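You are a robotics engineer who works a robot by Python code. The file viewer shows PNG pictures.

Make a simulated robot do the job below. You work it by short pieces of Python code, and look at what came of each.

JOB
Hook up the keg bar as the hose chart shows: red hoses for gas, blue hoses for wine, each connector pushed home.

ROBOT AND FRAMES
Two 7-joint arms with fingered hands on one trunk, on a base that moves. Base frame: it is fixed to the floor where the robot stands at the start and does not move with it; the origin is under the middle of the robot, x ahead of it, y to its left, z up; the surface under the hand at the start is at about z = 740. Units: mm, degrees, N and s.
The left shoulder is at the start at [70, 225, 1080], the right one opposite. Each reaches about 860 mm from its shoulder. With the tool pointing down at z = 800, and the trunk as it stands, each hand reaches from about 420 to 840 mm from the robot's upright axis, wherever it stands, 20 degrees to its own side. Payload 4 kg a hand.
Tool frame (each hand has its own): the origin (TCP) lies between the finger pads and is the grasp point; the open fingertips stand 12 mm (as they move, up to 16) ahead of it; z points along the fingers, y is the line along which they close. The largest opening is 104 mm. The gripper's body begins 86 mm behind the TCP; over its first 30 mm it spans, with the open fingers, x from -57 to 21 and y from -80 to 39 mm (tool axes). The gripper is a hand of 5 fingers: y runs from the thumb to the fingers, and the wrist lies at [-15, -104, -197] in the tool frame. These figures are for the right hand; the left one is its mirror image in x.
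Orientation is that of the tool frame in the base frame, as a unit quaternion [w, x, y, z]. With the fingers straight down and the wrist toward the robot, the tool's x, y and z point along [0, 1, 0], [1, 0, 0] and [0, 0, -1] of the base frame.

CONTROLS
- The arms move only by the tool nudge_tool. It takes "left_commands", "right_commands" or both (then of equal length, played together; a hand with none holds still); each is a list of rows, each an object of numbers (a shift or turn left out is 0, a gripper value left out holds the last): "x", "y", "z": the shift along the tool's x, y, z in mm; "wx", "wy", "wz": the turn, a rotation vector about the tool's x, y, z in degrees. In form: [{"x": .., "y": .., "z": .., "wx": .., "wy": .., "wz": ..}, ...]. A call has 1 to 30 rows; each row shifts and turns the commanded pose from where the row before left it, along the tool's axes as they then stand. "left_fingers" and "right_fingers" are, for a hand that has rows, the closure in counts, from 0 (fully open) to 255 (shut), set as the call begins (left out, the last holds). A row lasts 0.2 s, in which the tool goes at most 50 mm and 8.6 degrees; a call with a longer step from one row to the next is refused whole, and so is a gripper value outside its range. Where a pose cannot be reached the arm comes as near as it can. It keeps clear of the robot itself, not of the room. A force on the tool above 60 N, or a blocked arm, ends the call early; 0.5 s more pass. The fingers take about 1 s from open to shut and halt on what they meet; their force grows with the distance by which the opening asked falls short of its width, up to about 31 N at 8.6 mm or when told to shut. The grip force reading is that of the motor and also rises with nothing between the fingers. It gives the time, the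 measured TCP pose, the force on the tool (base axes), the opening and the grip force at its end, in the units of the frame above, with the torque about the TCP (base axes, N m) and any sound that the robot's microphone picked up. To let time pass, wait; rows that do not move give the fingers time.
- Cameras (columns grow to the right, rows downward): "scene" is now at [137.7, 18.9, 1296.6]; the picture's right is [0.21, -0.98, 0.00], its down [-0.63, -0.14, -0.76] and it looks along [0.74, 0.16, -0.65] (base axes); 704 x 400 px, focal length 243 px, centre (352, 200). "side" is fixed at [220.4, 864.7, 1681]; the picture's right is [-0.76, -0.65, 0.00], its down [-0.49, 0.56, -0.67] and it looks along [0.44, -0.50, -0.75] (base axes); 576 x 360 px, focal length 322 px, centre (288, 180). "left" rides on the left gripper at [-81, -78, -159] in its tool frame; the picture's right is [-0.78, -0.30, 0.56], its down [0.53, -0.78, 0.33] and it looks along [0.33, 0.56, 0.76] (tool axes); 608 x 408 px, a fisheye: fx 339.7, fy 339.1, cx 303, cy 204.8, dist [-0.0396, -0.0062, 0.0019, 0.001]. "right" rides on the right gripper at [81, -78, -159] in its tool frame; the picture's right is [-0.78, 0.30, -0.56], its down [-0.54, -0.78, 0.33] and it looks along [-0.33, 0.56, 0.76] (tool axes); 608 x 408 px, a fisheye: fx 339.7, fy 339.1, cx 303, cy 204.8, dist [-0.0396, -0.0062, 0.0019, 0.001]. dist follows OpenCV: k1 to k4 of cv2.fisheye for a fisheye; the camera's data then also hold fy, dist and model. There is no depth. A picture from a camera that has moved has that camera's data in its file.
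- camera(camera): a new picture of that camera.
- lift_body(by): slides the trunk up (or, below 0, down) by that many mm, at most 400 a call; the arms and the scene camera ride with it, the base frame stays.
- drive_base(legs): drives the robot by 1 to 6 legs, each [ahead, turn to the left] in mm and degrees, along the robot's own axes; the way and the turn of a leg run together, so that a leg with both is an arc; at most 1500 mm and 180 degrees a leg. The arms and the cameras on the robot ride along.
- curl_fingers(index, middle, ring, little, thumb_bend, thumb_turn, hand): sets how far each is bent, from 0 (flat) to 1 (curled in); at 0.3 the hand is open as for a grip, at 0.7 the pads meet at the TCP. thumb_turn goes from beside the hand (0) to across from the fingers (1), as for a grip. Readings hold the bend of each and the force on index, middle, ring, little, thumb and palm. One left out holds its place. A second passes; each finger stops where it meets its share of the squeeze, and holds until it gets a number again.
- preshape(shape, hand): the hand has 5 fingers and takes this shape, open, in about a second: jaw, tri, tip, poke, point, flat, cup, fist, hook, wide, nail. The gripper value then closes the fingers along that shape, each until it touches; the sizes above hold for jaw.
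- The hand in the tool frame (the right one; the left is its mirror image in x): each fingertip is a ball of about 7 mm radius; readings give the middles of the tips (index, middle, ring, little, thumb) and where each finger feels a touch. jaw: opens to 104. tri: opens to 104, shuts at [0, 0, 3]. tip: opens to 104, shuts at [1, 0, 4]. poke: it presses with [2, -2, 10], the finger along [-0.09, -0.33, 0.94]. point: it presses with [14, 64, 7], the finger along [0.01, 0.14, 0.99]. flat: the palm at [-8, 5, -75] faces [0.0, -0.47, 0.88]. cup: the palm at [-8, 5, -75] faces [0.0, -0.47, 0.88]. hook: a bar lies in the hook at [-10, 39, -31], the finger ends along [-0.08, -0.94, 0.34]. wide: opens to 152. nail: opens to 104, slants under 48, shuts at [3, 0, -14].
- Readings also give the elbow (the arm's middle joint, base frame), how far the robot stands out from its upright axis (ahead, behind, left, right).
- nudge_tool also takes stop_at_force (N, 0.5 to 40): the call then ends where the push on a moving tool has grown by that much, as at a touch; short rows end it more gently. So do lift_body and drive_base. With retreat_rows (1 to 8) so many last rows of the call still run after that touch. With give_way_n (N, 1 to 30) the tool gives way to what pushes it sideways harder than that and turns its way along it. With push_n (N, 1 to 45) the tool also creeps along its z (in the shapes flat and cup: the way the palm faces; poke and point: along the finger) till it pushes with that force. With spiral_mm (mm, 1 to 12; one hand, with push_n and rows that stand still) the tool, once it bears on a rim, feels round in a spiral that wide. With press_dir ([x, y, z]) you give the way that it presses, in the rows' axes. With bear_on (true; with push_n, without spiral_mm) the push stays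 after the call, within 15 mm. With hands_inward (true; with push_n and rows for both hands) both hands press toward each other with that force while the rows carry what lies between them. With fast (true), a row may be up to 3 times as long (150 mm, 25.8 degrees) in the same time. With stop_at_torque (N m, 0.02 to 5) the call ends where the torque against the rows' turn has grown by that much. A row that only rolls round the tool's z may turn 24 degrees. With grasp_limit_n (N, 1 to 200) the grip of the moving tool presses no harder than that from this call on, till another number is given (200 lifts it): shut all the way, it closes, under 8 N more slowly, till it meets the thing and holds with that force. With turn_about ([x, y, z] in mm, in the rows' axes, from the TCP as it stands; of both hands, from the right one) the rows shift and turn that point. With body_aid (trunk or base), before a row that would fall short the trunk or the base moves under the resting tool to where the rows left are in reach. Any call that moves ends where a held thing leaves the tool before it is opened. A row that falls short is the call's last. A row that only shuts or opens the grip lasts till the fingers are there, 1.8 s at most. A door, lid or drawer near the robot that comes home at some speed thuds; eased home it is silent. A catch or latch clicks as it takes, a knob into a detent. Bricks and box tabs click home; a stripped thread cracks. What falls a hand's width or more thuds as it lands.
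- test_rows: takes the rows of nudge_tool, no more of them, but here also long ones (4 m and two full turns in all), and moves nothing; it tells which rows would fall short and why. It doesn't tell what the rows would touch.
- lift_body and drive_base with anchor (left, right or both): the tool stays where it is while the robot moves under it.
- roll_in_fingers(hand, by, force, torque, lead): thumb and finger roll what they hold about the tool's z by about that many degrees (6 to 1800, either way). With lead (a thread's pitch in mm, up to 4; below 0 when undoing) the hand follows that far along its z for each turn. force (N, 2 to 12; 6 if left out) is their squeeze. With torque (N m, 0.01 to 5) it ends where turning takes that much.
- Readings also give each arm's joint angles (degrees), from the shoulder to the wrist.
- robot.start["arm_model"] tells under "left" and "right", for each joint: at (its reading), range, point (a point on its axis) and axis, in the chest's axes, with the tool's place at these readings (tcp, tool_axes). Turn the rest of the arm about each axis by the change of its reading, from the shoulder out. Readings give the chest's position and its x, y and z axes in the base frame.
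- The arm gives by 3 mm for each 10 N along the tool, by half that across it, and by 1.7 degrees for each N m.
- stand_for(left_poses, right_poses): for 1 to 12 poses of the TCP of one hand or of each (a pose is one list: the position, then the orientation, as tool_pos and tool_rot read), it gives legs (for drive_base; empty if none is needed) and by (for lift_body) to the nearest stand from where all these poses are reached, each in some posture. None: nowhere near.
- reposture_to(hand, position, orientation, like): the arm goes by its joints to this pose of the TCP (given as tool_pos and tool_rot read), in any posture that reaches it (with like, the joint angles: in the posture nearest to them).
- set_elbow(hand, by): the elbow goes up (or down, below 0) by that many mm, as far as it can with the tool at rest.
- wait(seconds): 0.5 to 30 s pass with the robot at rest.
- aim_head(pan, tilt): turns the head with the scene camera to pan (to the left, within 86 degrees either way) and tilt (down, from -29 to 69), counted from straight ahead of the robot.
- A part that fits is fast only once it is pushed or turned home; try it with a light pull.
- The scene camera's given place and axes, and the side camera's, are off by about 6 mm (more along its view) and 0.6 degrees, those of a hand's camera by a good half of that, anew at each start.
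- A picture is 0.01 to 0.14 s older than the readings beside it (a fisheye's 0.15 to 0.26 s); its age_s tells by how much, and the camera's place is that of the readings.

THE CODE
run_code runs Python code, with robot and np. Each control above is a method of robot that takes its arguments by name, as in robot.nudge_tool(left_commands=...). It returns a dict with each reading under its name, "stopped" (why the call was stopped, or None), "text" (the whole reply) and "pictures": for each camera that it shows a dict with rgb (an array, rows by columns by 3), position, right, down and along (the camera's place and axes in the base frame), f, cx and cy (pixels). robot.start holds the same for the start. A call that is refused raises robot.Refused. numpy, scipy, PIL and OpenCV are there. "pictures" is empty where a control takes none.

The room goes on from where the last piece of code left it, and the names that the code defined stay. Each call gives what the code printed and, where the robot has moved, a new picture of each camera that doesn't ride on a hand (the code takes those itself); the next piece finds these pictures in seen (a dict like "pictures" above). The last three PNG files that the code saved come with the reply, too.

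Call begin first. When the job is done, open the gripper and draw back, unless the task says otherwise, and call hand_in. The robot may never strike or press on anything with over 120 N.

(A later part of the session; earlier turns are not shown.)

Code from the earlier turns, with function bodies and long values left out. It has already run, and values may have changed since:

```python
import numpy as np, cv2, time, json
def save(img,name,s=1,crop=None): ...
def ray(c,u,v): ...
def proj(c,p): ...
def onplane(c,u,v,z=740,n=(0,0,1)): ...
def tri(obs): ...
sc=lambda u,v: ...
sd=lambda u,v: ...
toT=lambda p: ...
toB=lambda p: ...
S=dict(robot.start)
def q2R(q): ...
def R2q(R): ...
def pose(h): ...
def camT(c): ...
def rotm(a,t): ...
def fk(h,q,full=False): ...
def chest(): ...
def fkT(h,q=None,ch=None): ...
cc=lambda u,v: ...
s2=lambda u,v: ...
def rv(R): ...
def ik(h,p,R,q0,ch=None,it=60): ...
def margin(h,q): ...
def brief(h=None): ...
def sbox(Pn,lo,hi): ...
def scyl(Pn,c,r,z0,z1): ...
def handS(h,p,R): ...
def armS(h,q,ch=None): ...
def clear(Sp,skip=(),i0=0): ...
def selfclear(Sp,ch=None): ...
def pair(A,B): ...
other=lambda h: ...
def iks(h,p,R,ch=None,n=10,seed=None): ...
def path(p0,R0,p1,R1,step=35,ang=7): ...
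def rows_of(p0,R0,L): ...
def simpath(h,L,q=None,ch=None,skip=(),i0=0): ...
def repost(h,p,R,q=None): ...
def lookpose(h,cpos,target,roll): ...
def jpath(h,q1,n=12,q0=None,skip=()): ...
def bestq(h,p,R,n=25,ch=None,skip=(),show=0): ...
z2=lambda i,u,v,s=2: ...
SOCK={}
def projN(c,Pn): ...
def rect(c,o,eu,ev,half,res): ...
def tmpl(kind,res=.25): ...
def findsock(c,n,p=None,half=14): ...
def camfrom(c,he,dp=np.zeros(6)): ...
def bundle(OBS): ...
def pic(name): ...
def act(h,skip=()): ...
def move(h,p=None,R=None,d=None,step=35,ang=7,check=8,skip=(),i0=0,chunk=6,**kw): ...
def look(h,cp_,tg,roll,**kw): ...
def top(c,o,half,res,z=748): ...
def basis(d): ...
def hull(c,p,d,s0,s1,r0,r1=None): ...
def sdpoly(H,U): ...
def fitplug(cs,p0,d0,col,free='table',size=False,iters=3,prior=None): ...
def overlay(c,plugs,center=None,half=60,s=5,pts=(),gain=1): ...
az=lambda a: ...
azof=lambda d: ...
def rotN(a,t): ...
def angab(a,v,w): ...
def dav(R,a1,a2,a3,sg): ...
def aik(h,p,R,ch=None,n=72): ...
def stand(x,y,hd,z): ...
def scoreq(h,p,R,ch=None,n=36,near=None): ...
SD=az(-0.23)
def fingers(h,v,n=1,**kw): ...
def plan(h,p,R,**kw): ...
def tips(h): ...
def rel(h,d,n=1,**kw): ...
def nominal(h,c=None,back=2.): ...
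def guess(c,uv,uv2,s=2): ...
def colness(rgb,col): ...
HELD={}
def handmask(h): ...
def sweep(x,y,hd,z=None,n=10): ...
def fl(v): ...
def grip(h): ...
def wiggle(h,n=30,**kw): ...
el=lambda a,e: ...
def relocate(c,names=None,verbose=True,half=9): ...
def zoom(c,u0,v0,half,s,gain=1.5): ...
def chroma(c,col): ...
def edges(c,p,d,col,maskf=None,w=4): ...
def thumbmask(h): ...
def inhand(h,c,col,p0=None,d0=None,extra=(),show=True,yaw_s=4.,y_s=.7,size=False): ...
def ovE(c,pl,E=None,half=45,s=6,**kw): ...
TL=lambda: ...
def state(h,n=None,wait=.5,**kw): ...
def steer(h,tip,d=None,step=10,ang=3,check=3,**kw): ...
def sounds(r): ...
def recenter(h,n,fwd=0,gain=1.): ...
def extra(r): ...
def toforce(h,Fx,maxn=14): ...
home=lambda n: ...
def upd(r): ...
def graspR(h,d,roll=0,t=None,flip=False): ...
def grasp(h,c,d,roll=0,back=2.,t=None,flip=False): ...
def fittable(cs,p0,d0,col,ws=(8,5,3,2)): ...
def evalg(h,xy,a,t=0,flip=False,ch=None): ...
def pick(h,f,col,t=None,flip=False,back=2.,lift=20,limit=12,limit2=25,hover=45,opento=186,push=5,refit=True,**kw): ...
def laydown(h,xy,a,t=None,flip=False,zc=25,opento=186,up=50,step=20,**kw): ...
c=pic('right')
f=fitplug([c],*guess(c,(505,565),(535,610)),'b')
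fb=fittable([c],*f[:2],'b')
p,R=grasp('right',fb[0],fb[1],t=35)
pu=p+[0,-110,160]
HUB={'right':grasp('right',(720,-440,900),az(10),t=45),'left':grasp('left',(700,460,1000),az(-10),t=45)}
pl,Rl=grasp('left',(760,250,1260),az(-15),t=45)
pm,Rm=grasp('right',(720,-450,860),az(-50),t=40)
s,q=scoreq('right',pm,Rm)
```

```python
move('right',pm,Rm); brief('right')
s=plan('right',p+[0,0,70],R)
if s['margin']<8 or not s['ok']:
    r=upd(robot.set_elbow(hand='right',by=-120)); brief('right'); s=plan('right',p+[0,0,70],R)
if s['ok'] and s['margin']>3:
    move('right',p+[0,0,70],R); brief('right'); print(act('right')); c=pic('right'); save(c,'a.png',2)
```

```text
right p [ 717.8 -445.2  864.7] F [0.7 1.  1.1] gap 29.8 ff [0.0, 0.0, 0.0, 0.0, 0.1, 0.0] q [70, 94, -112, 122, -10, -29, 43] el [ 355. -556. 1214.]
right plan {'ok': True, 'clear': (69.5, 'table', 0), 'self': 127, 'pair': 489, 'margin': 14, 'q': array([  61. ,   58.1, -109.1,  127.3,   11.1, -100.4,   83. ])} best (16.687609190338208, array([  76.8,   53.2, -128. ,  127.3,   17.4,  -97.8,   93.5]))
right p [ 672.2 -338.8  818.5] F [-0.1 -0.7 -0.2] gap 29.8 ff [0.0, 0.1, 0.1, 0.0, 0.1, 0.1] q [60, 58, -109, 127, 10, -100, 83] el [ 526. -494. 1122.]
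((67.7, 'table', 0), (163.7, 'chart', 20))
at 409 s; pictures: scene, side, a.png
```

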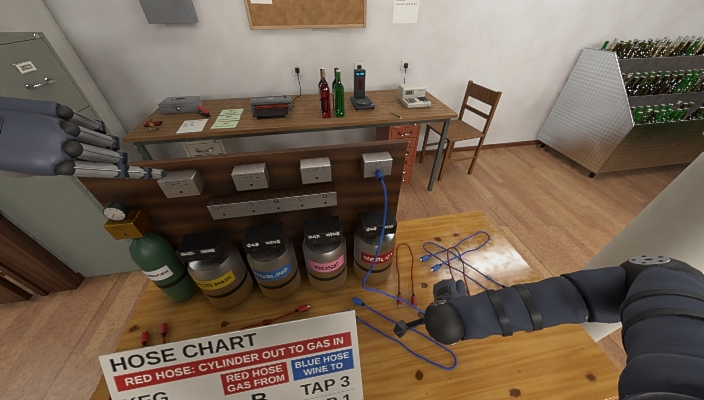

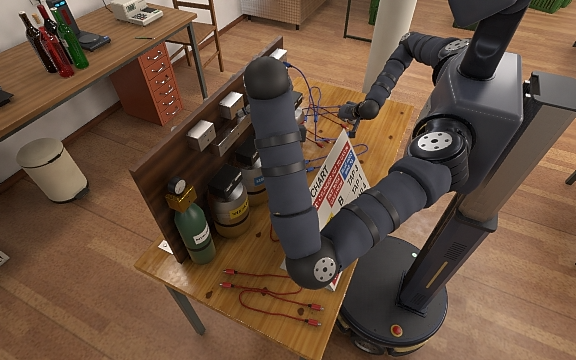

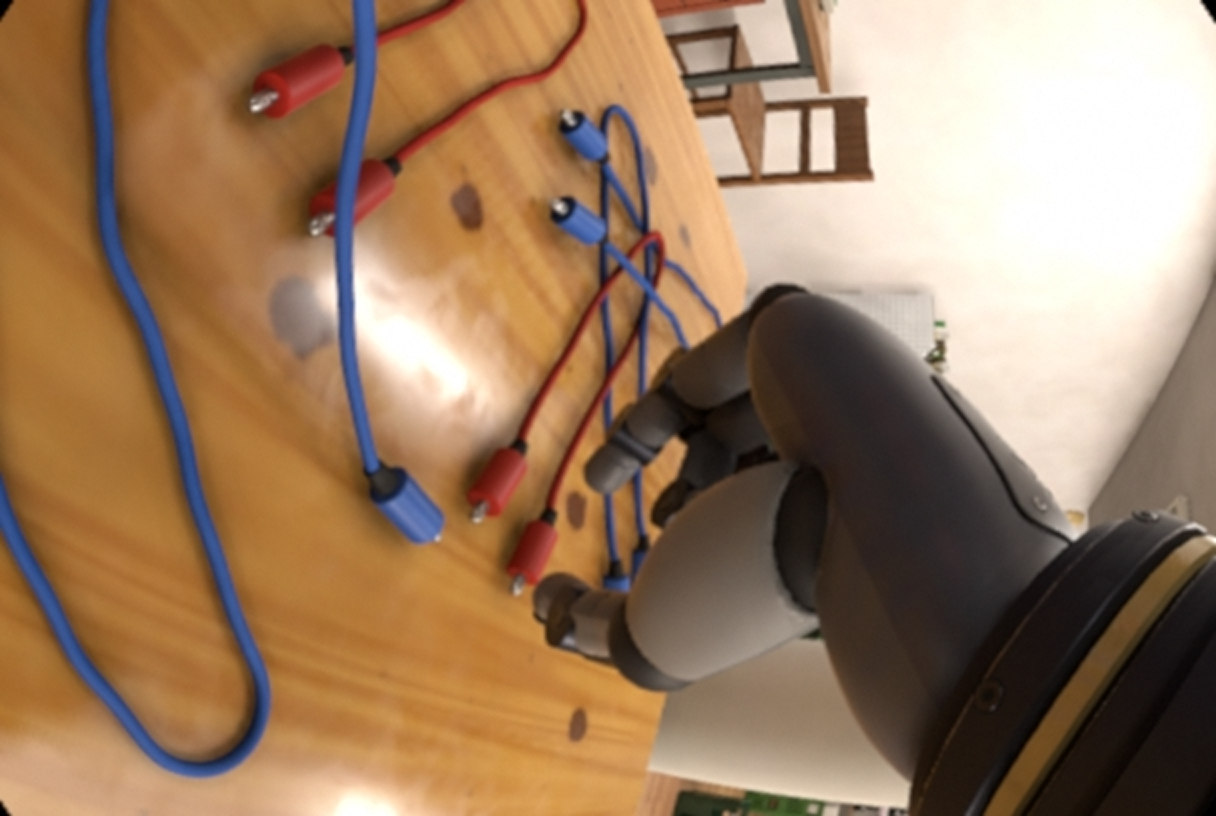

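```python
pick('right',fb,'b',t=35,back=3)
def carry(h,xyz,a,e=0,roll=0,t=45,step=20,ang=5,**kw):
    p,R=grasp(h,xyz,el(a,e),roll,t=t); r=move(h,p,R,step=step,ang=ang,**kw); 
    print('at',pose(h)[0].round(),'gap',S[h+'_finger_gap'],'ff',S[h+'_finger forces'][0],'q',np.round(S[h+'_joint angles']).astype(int).tolist(),act(h)[1])
    if r['stopped']: raise Exception('stopped')
    return r
carry('right',(690,-360,860),-50,t=35)
carry('right',(700,-320,1020),-15,t=35)
state('right'); save(HELD['right']['cam'],'a.png',2)
```

```text
seen [ 673.1 -342.3  747.9] -100.2 0.35 64 shift [ 1.8 -1.1  0. ]
touch at [ 674.4 -339.2  751.3] want [ 674.  -337.4  750.8] [0.1, 0.1, 0.0, 0.0, 0.6, 0.0]
closed [ 674.6 -337.7  753. ] 10.8 [14.7, 0.0, 0.1, 0.0, 10.7, 0.0] [749.  750.9]
right t 420.1 gap 7.9 [9.9, 0.0, 0.0, 0.1, 10.2, 0.0] tips [[1.5, 10.7, 4.9], [-7.4, -3.6, -59.3], [-0.5, -13.6, 2.7]] touch [[3.3, 7.2, 5.9], None, None, None, [2.2, -8.8, 3.9]]
inhand right n 33 rms 0.24 c [ 2.1 -1.8  3.1] t 38.2 yaw 2.3 ahead -1.4 deep -0.8 tip [ 668.6 -359.8  766. ] az -98.0 el -3.2
at [ 687. -355.  863.] gap 8.4 ff 10.2 q [68, 88, -115, 134, -8, -44, 46] (271.1, 'table', 20)
at [ 699. -319. 1022.] gap 8.4 ff 9.9 q [71, 103, -81, 137, 91, -32, -56] (311.6, 'pillar', 22)
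inhand right n 36 rms 0.15 c [ 2.8 -1.   4.9] t 37.2 yaw -1.2 ahead 0.1 deep -2.0 tip [ 720.8 -326.9 1017.6] az -16.0 el -2.1
at 426 s; pictures: scene, side, pick_right.png, a.png
```

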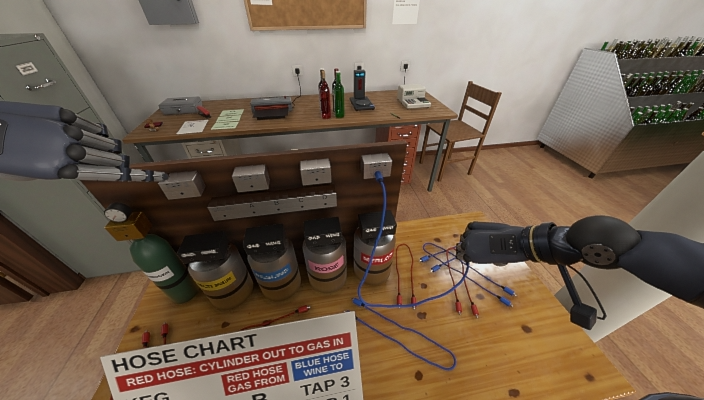

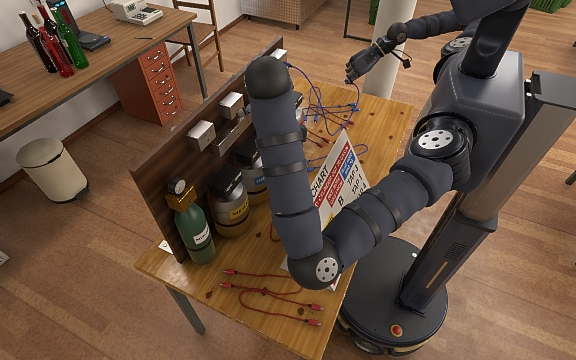

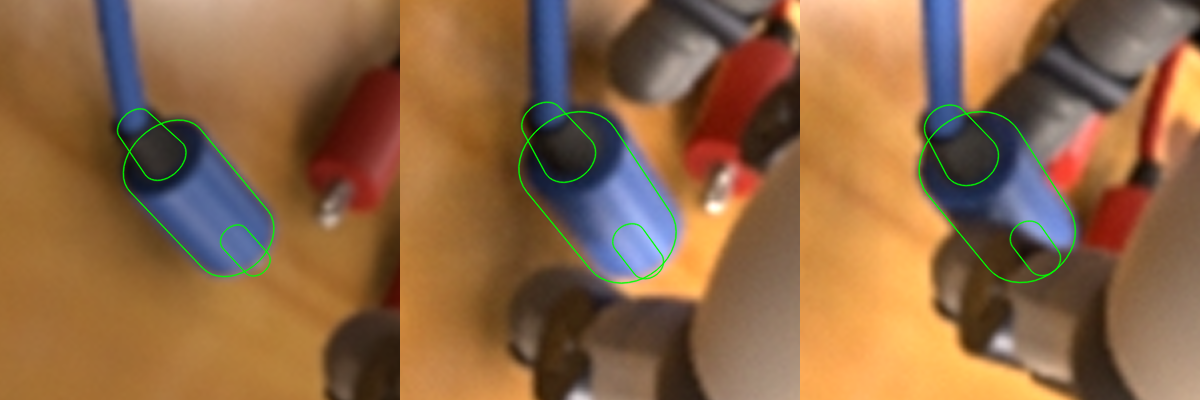

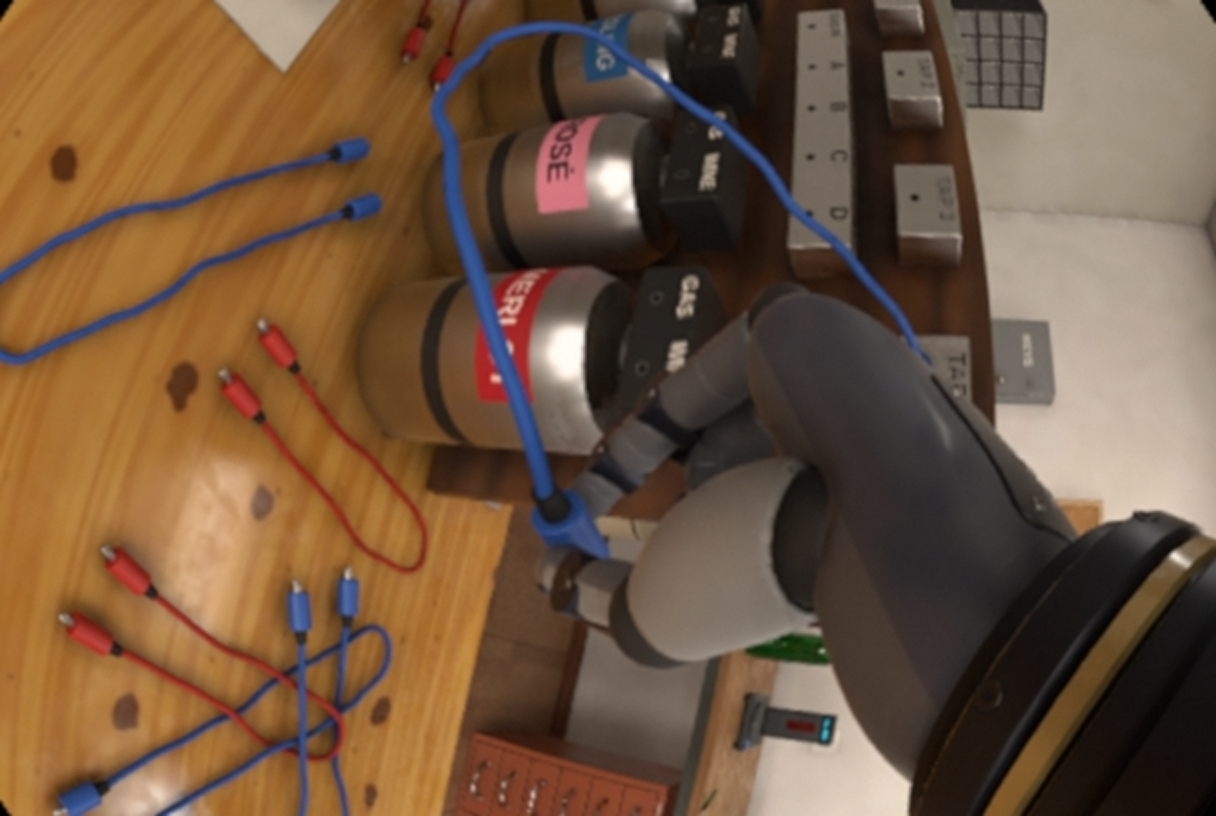

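```python
fingers('right',255,2,grasp_limit_n=10)
carry('right',(690,-330,800),-20,t=37,step=30); grip('right')
laydown('right',(685,-330),-20,t=37,zc=15,up=45)
c=pic('right'); f=fitplug([c],(685,-330,748),az(-20),'b'); fb=fittable([c],*f[:2],'b'); print(fb[0],azof(fb[1]),fb[2]); save(c,'a.png',2)
```

```text
at [ 684. -327.  802.] gap 6.0 ff 4.5 q [69, 84, -125, 120, -46, -16, 61] (215.3, 'table', 20)
right t 430.1 gap 6.0 [4.5, 0.1, 0.0, 0.1, 4.4, 0.1] tips [[1.7, 11.5, 4.2], [-7.9, -3.4, -55.9], [-0.4, -14.1, 2.9]] touch [[2.2, 7.6, 5.8], None, None, None, [0.7, -8.1, 5.2]]
down at [ 682.1 -329.4  753.3]
[ 688.5 -332.6  747.9] -95.21458185359182 0.3508730931952865
at 437 s; pictures: scene, side, a.png
```

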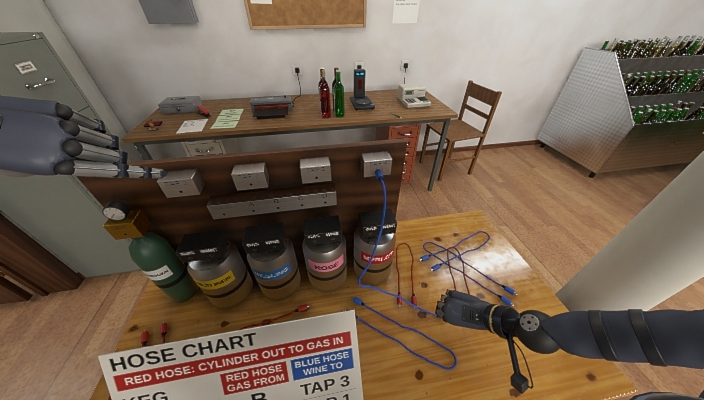

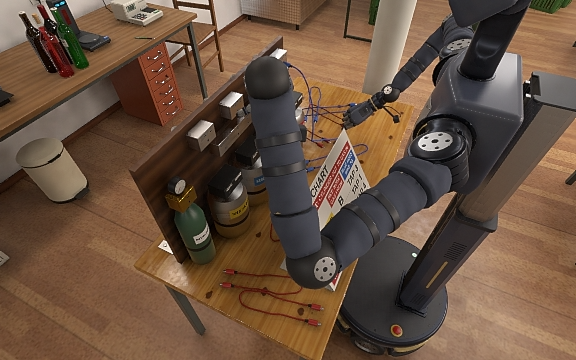

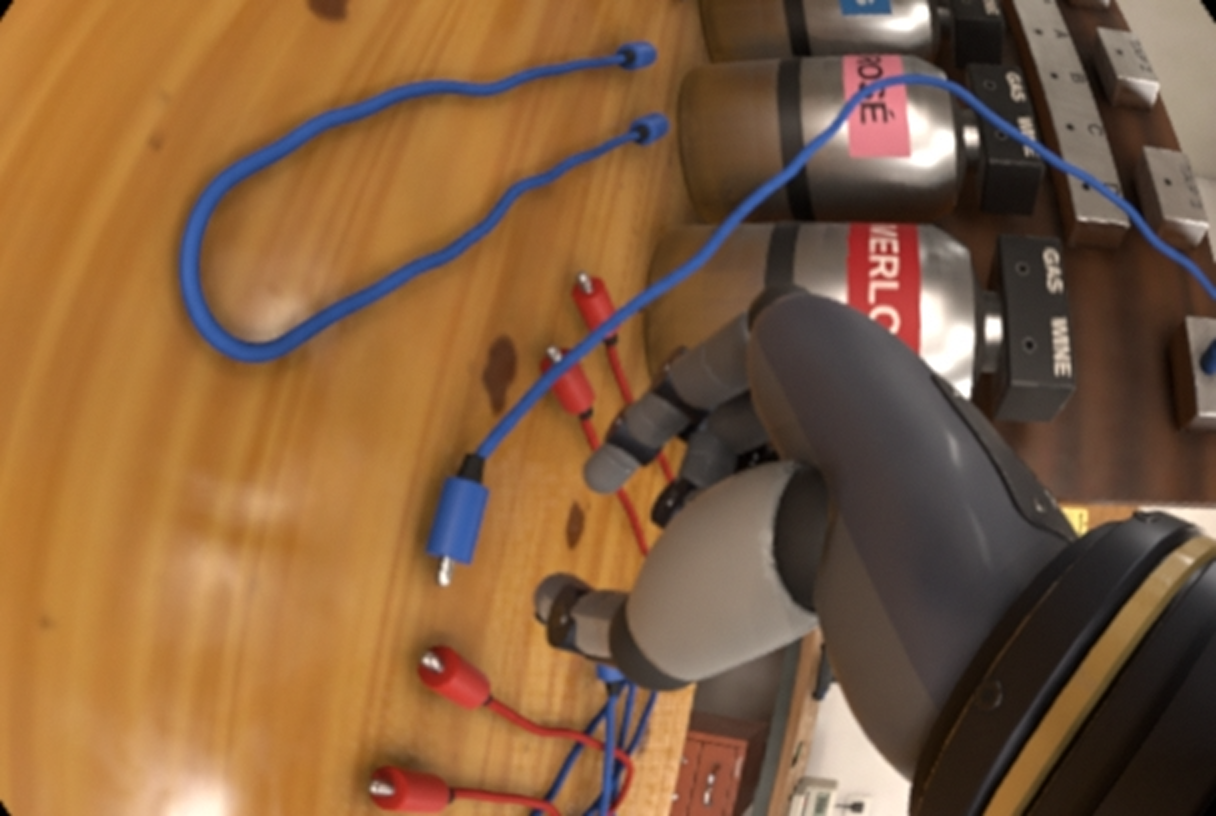

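```python
def pick(h,f,col,t=None,flip=False,back=2.,lift=16,limit=12,limit2=None,hover=45,opento=186,press=2.,refit=True,roll=0,**kw):
    G=lambda g:grasp(h,g[0],g[1],roll=roll,t=t,back=back,flip=flip)
    p,R=G(f)
    if abs(S[h+'_finger_gap']-27)>4 or opento!=186: fingers(h,opento,5)
    move(h,p+[0,0,hover],R,**kw); upd(robot.wait(seconds=.5)); c1=pic(h); g=f
    if refit:
        g=fitplug([c1],f[0],f[1],col,iters=2); g=fittable([c1],g[0],g[1],col,(4,2.5,2)); print('seen',g[0],round(azof(g[1]),1),round(g[2],2),len(g[3][0]),'shift',g[0]-f[0])
        if g[2]>.9 or np.linalg.norm(g[0]-f[0])>12 or len(g[3][0])<25: save(overlay(c1,[f,g],half=60),'a.png'); raise Exception('fit doubtful')
    p,R=G(g); tp,Rt=c1['tool']
    upd(robot.nudge_tool(**{h+'_commands':rows_of(tp,Rt,path(tp,Rt,p+[0,0,12],R,12,4))},stop_at_force=4))
    r=rel(h,(0,0,-16),6,stop_at_force=3); print('touch at',pose(h)[0],'want',p,S[h+'_finger forces'])
    if pose(h)[0][2]>p[2]+3.5: c3=pic(h); save(overlay(c3,[g],half=60),'a.png'); raise Exception('stopped high')
    rel(h,(0,0,-press),2); fingers(h,opento,2); print('pressed',toT(S[h+'_force']),S[h+'_finger forces']); c3=pic(h)
    fingers(h,255,8,grasp_limit_n=limit)
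    print('closed',pose(h)[0],toT(S[h+'_force']),S[h+'_finger_gap'],S[h+'_finger forces'],tips(h)[[0,4],2])
    r=rel(h,(0,0,lift),max(1,int(lift/8))); 
    if limit2: fingers(h,255,4,grasp_limit_n=limit2)
    upd(robot.wait(seconds=.5)); c5=pic(h); grip(h)
    tp,R5=c5['tool']; dl=R.T@g[1]; HELD[h]=dict(col=col,c=R.T@(g[0]-p),d=dl,flip=flip); pl=(tp+R5@HELD[h]['c'],R5@dl)
    if not flip and (t is None or t>20): pl=inhand(h,c5,col,*pl)
    save(np.hstack([overlay(c1,[g],half=50,s=4),overlay(c3,[g],half=50,s=4,gain=1.5),overlay(c5,[pl],half=50,s=4,gain=1.5)]),'pick_%s.png'%h)
move('right',d=(0,0,30))
pick('right',fb,'b',t=42,back=3,hover=50)
```

```text
seen [ 704.8 -260.2  747.9] -131.4 0.73 24 shift [16.3 72.5  0. ]
Traceback (most recent call last):
  File "code55", line 24, in <module>
    pick('right',fb,'b',t=42,back=3,hover=50)
    ~~~~^^^^^^^^^^^^^^^^^^^^^^^^^^^^^^^^^^^^^
  File "code55", line 9, in pick
    if g[2]>.9 or np.linalg.norm(g[0]-f[0])>12 or len(g[3][0])<25: save(overlay(c1,[f,g],half=60),'a.png'); raise Exception('fit doubtful')
                                                                                                            ^^^^^^^^^^^^^^^^^^^^^^^^^^^^^^^
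Exception: fit doubtful
at 442 s; pictures: scene, side, a.png
```

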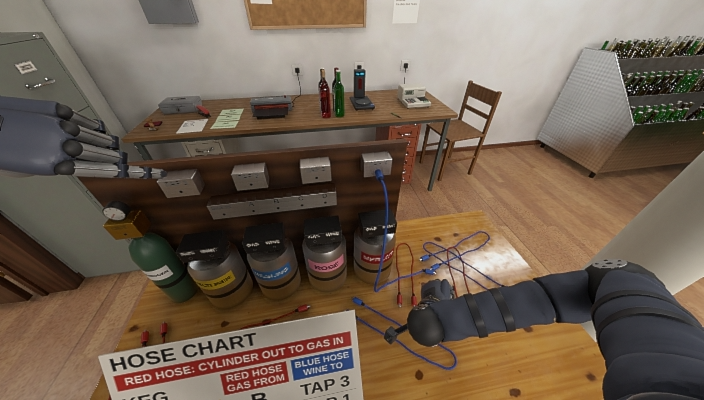

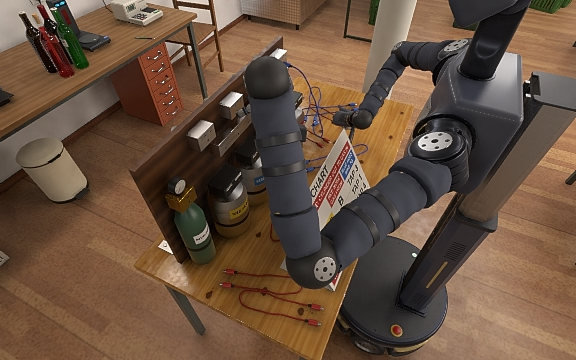

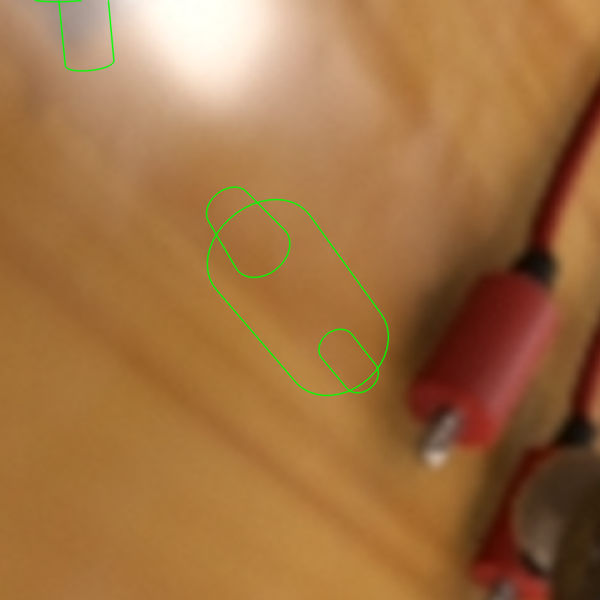

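```python
move('right',d=(0,-40,60)); p,R=grasp('right',(760,-400,880),az(0),t=40); plan('right',p,R); move('right',p,R)
upd(robot.wait(seconds=2)); c=pic('right'); save(c,'a.png',2); cs=pic('scene'); save(top(cs,(780,-300),(200,200),.5,z=748),'b.png'); brief('right')
```

```text
right plan {'ok': True, 'clear': (110.0, 'table', 0), 'self': 143, 'pair': 498, 'margin': 12, 'q': array([  30.2,   89.1,  -62.2,  102.1,  148.7,  -29. , -141.2])} best (41.865782850483924, array([ -7.3,  88.1, -23.5, 102.1, -34.5,  29.7,  41.3]))
right p [ 753.2 -400.7  883.5] F [ 0.5  0.6 -0.6] gap 29.5 ff [0.0, 0.1, 0.0, 0.0, 0.0, 0.1] q [-18, 91, -14, 103, -28, 28, 36] el [ 380. -557. 1212.]
at 451 s; pictures: scene, side, a.png, b.png
```

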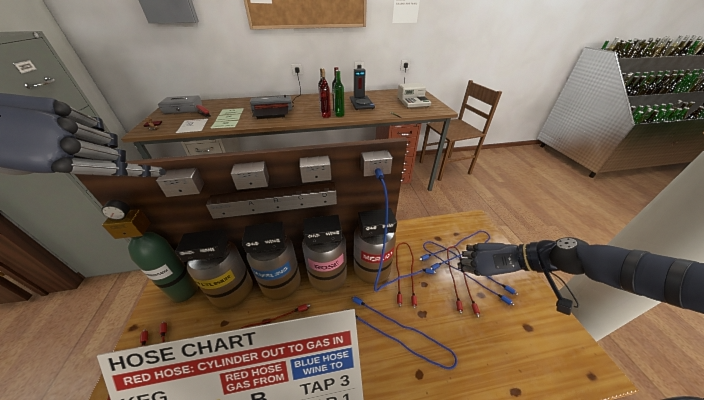

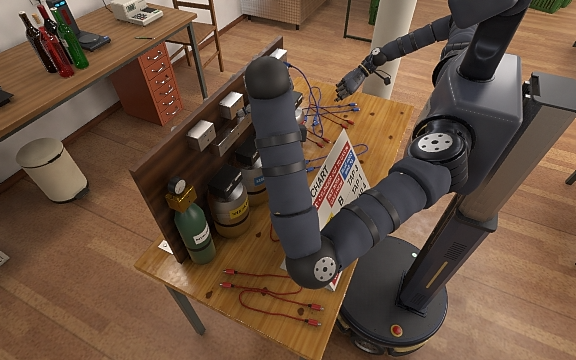

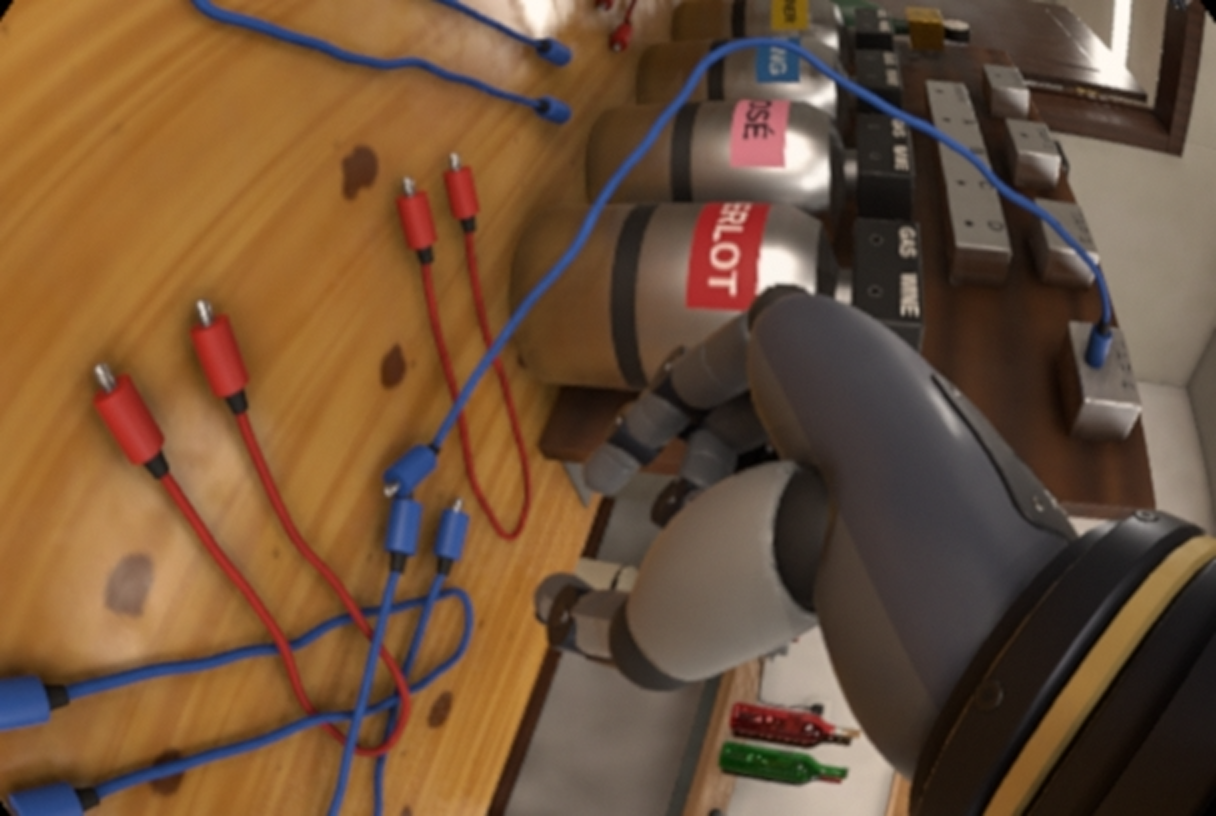

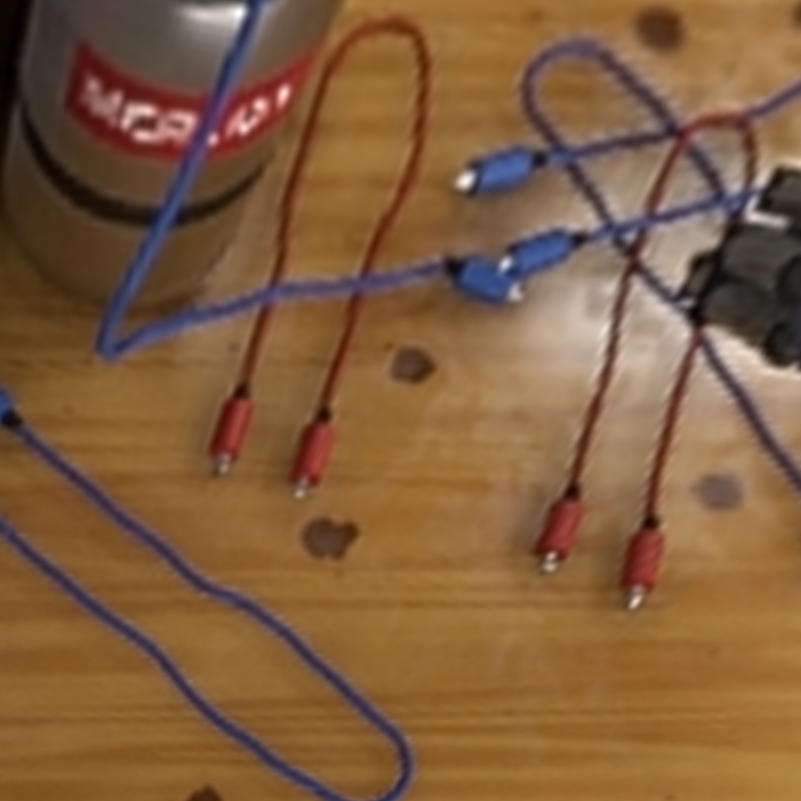

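```python
f=fitplug([c],*guess(c,(410,469),(437,450)),'b',iters=2); fb=fittable([c],*f[:2],'b',(4,3,2)); print(f[0],azof(f[1]),fb[0],azof(fb[1]),fb[2])
fo=fitplug([c],*guess(c,(404,527),(398,565)),'b',iters=2); print(fo[0],azof(fo[1]))
save(overlay(c,[fb,fo],half=45,s=6),'a.png')
for t in(0,-10,-20):
    print(t,evalg('right',fb[0],azof(fb[1]),t),evalg('right',fb[0],azof(fb[1]),t,True))
p,R=grasp('right',fb[0],fb[1],t=-10); plan('right',p+[0,0,90],R)
```

```text
[ 830.8 -348.1  748. ] -112.49711610079436 [ 830.5 -348.8  747.9] -115.93009248562068 0.3162989674015036
[ 845.1 -373.5  748. ] 117.38953888729148
0 (45, (23.1, 'kegs'), [8, 24, -8, 94, 3, -68, 38]) (-99, (61.5, 'kegs'), None)
-10 (45, (50.7, 'kegs'), [5, 24, -2, 94, 13, -61, 35]) (-99, (71.0, 'kegs'), None)
-20 (45, (80.4, 'kegs'), [2, 24, 4, 93, 24, -55, 31]) (-99, (81.7, 'kegs'), None)
right plan {'ok': False, 'clear': (84.5, 'table', 1), 'self': 8, 'pair': 522, 'margin': 1, 'q': array([  13. ,   -0.9,   32.3,  104.3, -163. ,   78.3,  171. ])} best (38.25421992147176, array([ 10.4,  42.5, -13.5, 105.7,  23.3, -70.8,  51.6]))
at 451 s; pictures: a.png
```

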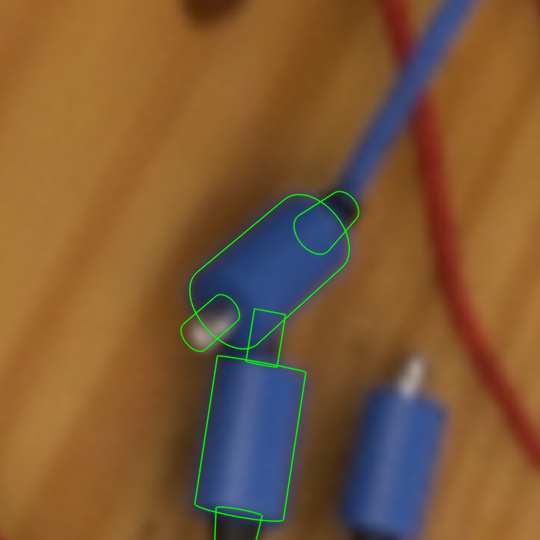

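```python
def go(h,p,R,minm=6,**kw):
    """straight if the wrist allows, else by joints if that path is clear"""
    p=np.array(p,float); s=simpath(h,path(*pose(h),p,R)); sc_,q=scoreq(h,p,R,near=np.array(S[h+'_joint angles']))
    if s['ok'] and s['margin']>=minm and s['clear'][0]>15:
        r=move(h,p,R,**kw)
    else:
        j=jpath(h,q,n=16) if q is not None else None; print('straight',s,'joint',sc_,q,j)
        if q is None or j[0][0]<45 or j[1]<20 or j[2]<60: raise Exception('no safe way')
        r=repost(h,p,R,q)
    print('at',pose(h)[0].round(),'q',np.round(S[h+'_joint angles']).astype(int).tolist(),'el',toT(S[h+'_elbow']).round(),act(h)); return r
pm,Rm=grasp('right',(800,-440,880),az(-50),t=30)
s,q=scoreq('right',pm,Rm); print(s,q,jpath('right',q))
if q[5]<0 and jpath('right',q)[0][0]>45: repost('right',pm,Rm,q); brief('right')
plan('right',p+[0,-20,90],R)
```

```text
34.47479097787368 [ 48.9  84.7 -75.6 109.5  41.8 -26.4   3.1] ((131.5, 'table', 0), 264, 642)
right p [ 797.2 -437.5  883.1] F [ 0.3 -0.1  0.3] gap 29.5 ff [0.1, 0.1, 0.0, 0.0, 0.0, 0.0] q [-39, 106, 5, 112, 27, -18, 33] el [ 437. -539. 1251.]
right plan {'ok': True, 'clear': (75.2, 'heads', 18), 'self': 232, 'pair': 546, 'margin': 1, 'q': array([-65. , 122.8,  25.3, 106.9,  33.1, -35.8, 117.2])} best (37.031770119891235, array([ 10.1,  35. ,  -1.2, 107. ,  22.9, -77.9,  39.4]))
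at 453 s; pictures: scene, side
```

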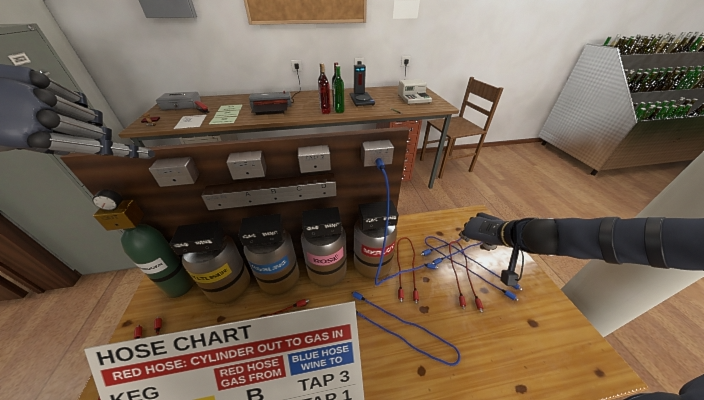

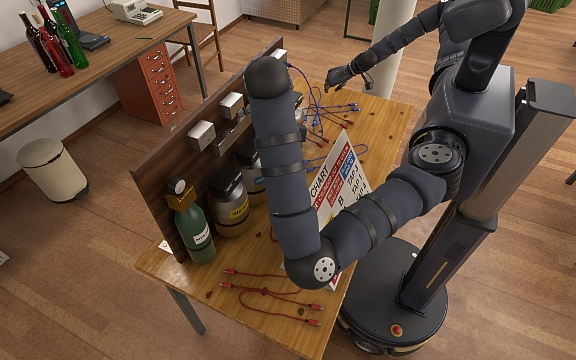

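```python
print(chest()[0])
r=upd(robot.set_elbow(hand='right',by=-190)); brief('right'); print(chest()[0],act('right'))
plan('right',p+[0,-20,90],R)
```

```text
[ 290.2    0.9 1189. ]
  >> 454.5 ['right hand out of reach, approached as far as the arm can: row 1']
right p [ 797.4 -437.6  883.2] F [ 0.7 -0.5  0.2] gap 29.5 ff [0.0, 0.0, 0.0, 0.1, 0.0, 0.0] q [-50, 98, 22, 112, 41, -23, 12] el [ 411. -552. 1208.]
[ 291.4    0.5 1192.8] ((132.8, 'table', 0), (245.8, 'pillar', 22))
right plan {'ok': True, 'clear': (75.2, 'heads', 18), 'self': 231, 'pair': 546, 'margin': 1, 'q': array([-65. , 123.7,  24.1, 106.9,  31.6, -35.4, 119.6])} best (37.089384201418625, array([  9.5,  34.9,  -1.3, 106.9,  22.7, -77.4,  39.5]))
at 454 s; pictures: scene, side
```

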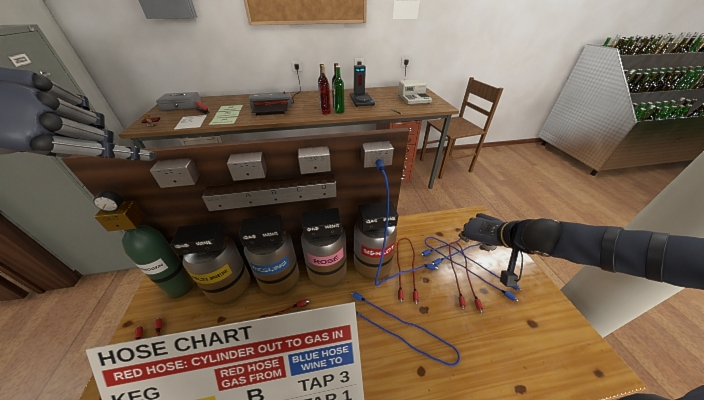

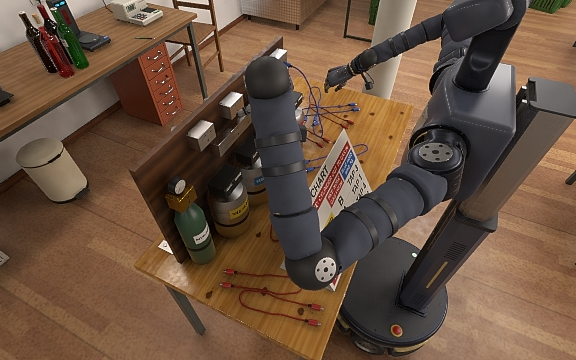

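```python
pu=p+[0,-70,130]; s,q=scoreq('right',pu,R); j=jpath('right',q,n=20); print(s,q,j)
if j[0][0]>45:
    repost('right',pu,R,q); brief('right'); print(chest()[0]); plan('right',p+[0,0,45],R)
```

```text
38.633709626859 [ 11.2  49.9  -3.3 105.4  35.9 -74.1  43.6] ((122.9, 'table', 1), 204, 575)
right p [ 831.1 -416.5  880.1] F [ 0.5  0.3 -0.9] gap 29.5 ff [0.0, 0.0, 0.0, 0.0, 0.1, 0.0] q [11, 50, -3, 105, 36, -74, 43] el [ 423. -476.  986.]
[ 291.2    0.4 1192.3]
right plan {'ok': True, 'clear': (44.4, 'table', 0), 'self': 167, 'pair': 551, 'margin': 38, 'q': array([  8.8,  39.4, -12.1, 103.8,  21. , -69. ,  49.5])} best (40.200718698845094, array([  7.7,  34.3,  -7. , 103.8,  18.9, -70.8,  44. ]))
at 457 s; pictures: scene, side
```

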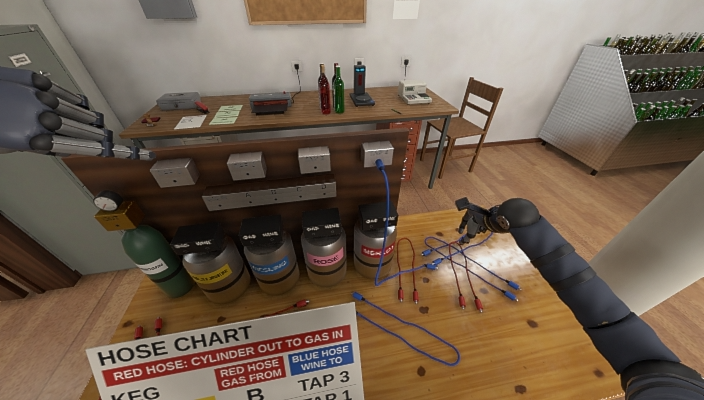

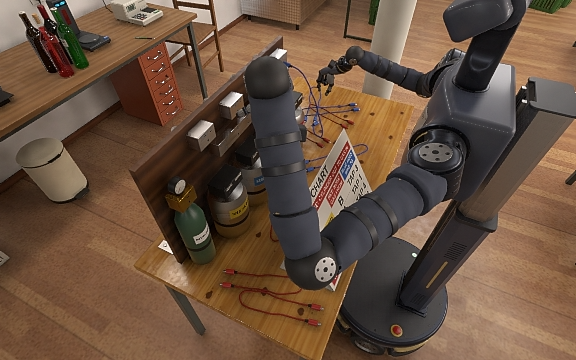

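```python
pick('right',fb,'b',t=-10,back=5,opento=192,press=1.5,lift=20)
```

```text
seen [ 836.2 -353.5  747.9] -84.1 0.87 22 shift [ 5.7 -4.6  0. ]
Traceback (most recent call last):
  File "code61", line 2, in <module>
    pick('right',fb,'b',t=-10,back=5,opento=192,press=1.5,lift=20)
    ~~~~^^^^^^^^^^^^^^^^^^^^^^^^^^^^^^^^^^^^^^^^^^^^^^^^^^^^^^^^^^
  File "code55", line 9, in pick
    if g[2]>.9 or np.linalg.norm(g[0]-f[0])>12 or len(g[3][0])<25: save(overlay(c1,[f,g],half=60),'a.png'); raise Exception('fit doubtful')
                                                                                                            ^^^^^^^^^^^^^^^^^^^^^^^^^^^^^^^
Exception: fit doubtful
at 461 s; pictures: scene, side, a.png
```

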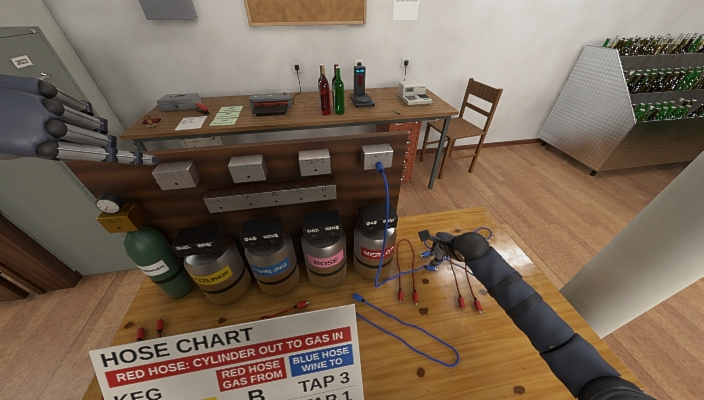

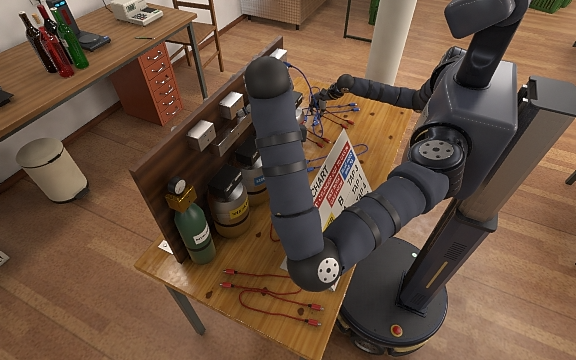

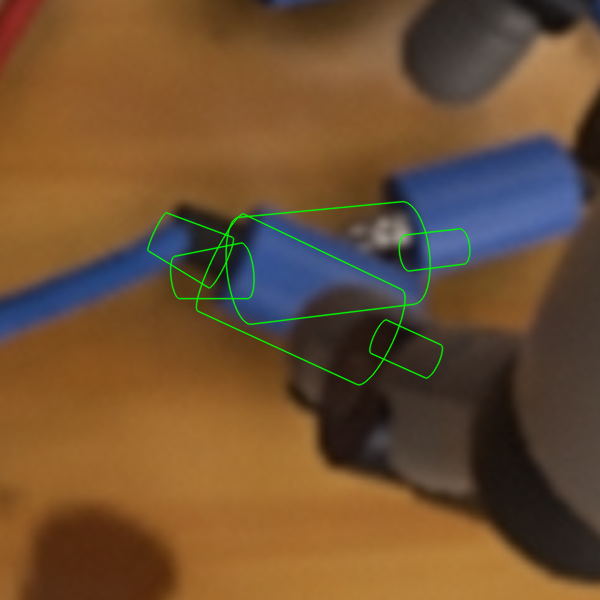

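```python
fb=(fb[0]+fb[1]*1.5+np.array([1.,-.5,0]),fb[1])
pick('right',fb,'b',t=-10,back=5,opento=192,press=1.5,lift=20,refit=False,hover=30)
```

```text
touch at [ 833.9 -344.3  752.4] want [ 832.7 -346.7  751.3] [0.0, 0.1, 0.1, 0.0, 0.4, 0.1]
pressed [0.5 0.2 2.6] [0.0, 0.0, 0.0, 0.0, 3.0, 0.0]
closed [ 833.3 -344.8  751.9] [-1.   0.6  3.2] 10.6 [11.1, 0.1, 0.0, 0.0, 13.0, 0.0] [748.8 749. ]
right t 470.7 gap 9.6 [5.1, 0.0, 0.0, 0.0, 4.9, 0.0] tips [[1.3, 10.6, 4.6], [-8.0, -2.3, -58.6], [1.2, -15.4, 3.3]] touch [[1.2, 6.4, 4.8], None, None, None, [0.1, -9.0, 5.2]]
at 471 s; pictures: scene, side, pick_right.png
```

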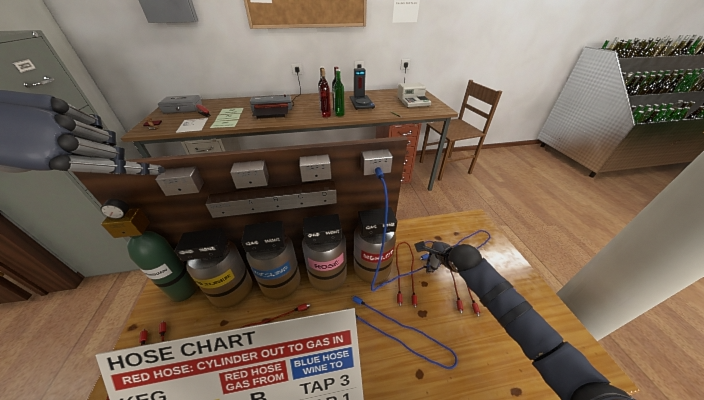

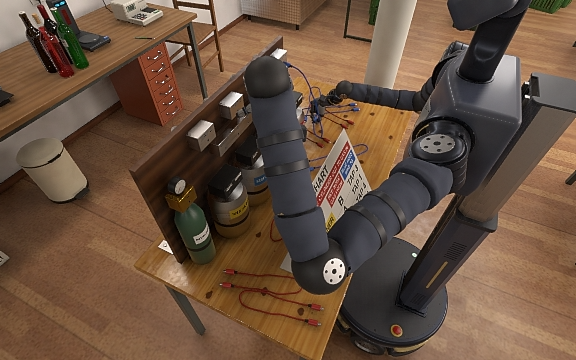

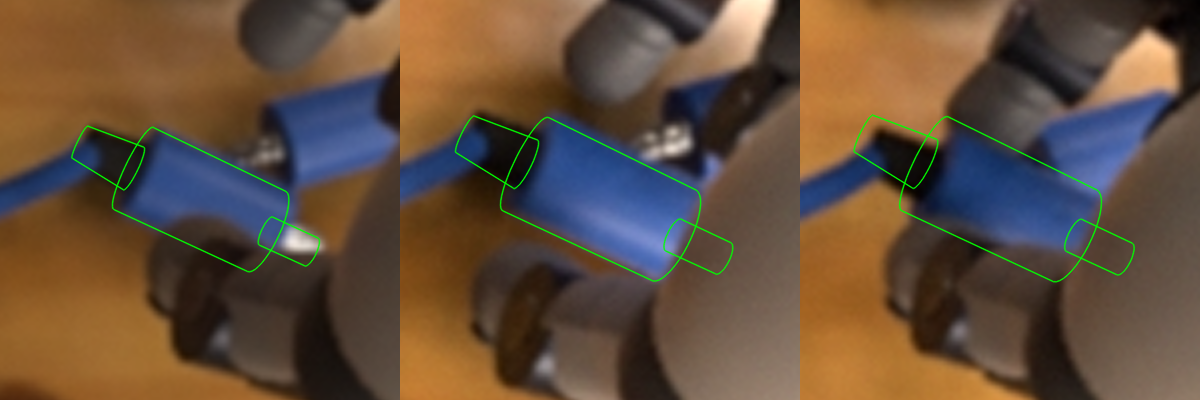

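```python
def retilt(h,xy,a,t0,t1,back=2,press=2.,limit=12):
    p,R=grasp(h,(xy[0],xy[1],748),az(a),t=t0,back=back)
    r=move(h,p+[0,0,16],R,step=20,ang=6); move(h,p+[0,0,8],R,step=12,check=None)
    r=rel(h,(0,0,-12),5,stop_at_force=2.5); print('down at',pose(h)[0],S[h+'_finger_gap'])
    fingers(h,255,3,grasp_limit_n=5)
    n=int(np.ceil(abs(t1-t0)/13)); R0=pose(h)[1]
    for i in range(n):
        R0=pose(h)[1]; w=np.degrees(rv(R0.T@graspR(h,az(a),t=t0+(t1-t0)*(i+1)/n)))/4
        upd(robot.nudge_tool(**{h+'_commands':[dict(wx=float(w[0]),wy=float(w[1]),wz=float(w[2]))]*4},turn_about=[0,0,3.5]))
        fingers(h,255,3,push_n=2.5,press_dir=fl(pose(h)[1].T@[0,0,-1.])); print('  z',tips(h)[[0,4],2],toT(S[h+'_force']),S[h+'_finger_gap'],S[h+'_finger forces'])
    rel(h,(0,0,-press),2); fingers(h,255,3); print('pressed',toT(S[h+'_force']),S[h+'_finger forces'],tips(h)[[0,4],2]); c3=pic(h)
    fingers(h,255,5,grasp_limit_n=limit); rel(h,(0,0,16),2); upd(robot.wait(seconds=.5)); c5=pic(h); grip(h)
    p,R=grasp(h,(xy[0],xy[1],748),az(a),t=t1,back=back); tp,R5=c5['tool']; col=HELD[h]['col']
    pl=inhand(h,c5,col,tp+R5@R.T@(np.array([xy[0],xy[1],748])-p),R5@R.T@az(a))
    save(np.hstack([overlay(c3,[(np.array([xy[0],xy[1],748]),az(a))],half=50,s=5,gain=1.5),ovE(c5,pl,HELD[h]['E'],half=50,s=5,gain=1.5)]),'pick_%s.png'%h)
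for t in(-10,15,42): print(evalg('right',(715,-325),-60,t))
retilt('right',(715,-325),-60,-10,42,back=6)
```

```text
(44, (117.4, 'kegs'), [-9, 31, 9, 100, 60, -69, -33])
(30, (113.6, 'kegs'), [-12, 53, -18, 114, 26, -44, 4])
(27, (111.4, 'kegs'), [-21, 30, -13, 117, -17, -47, -5])
down at [ 713.  -319.2  753.3] 10.8
  z [748.6 750.3] [ 0.5 -0.4  0.5] 10.5 [4.0, 0.0, 0.0, 0.0, 4.2, 0.1]
  z [749.4 750.7] [-0.2  1.4  2.2] 11.3 [5.7, 0.0, 0.0, 0.0, 6.4, 0.0]
  z [750.3 752.1] [0.7 0.8 2.1] 10.7 [5.5, 0.1, 0.0, 0.1, 4.9, 0.1]
  z [748.1 749.1] [-0.8 -0.5  1.6] 11.7 [3.4, 0.1, 0.0, 0.0, 3.8, 0.0]
pressed [-0.2 -1.1  5.4] [6.9, 0.0, 0.1, 0.1, 5.9, 0.0] [748.3 748.7]
right t 488.9 gap 10.8 [5.5, 0.1, 0.0, 0.0, 5.5, 0.0] tips [[1.4, 9.9, 4.0], [-8.1, -1.5, -58.3], [1.1, -15.6, 2.9]] touch [[1.3, 6.2, 3.3], None, None, None, [1.8, -10.0, 3.5]]
inhand right n 21 rms 0.24 c [-4.4 -2.7  5.7] t 38.5 yaw 1.0 ahead 5.9 deep 1.6 tip [ 721.5 -343.7  765.4] az -59.0 el 3.6
at 489 s; pictures: scene, side, pick_right.png
```

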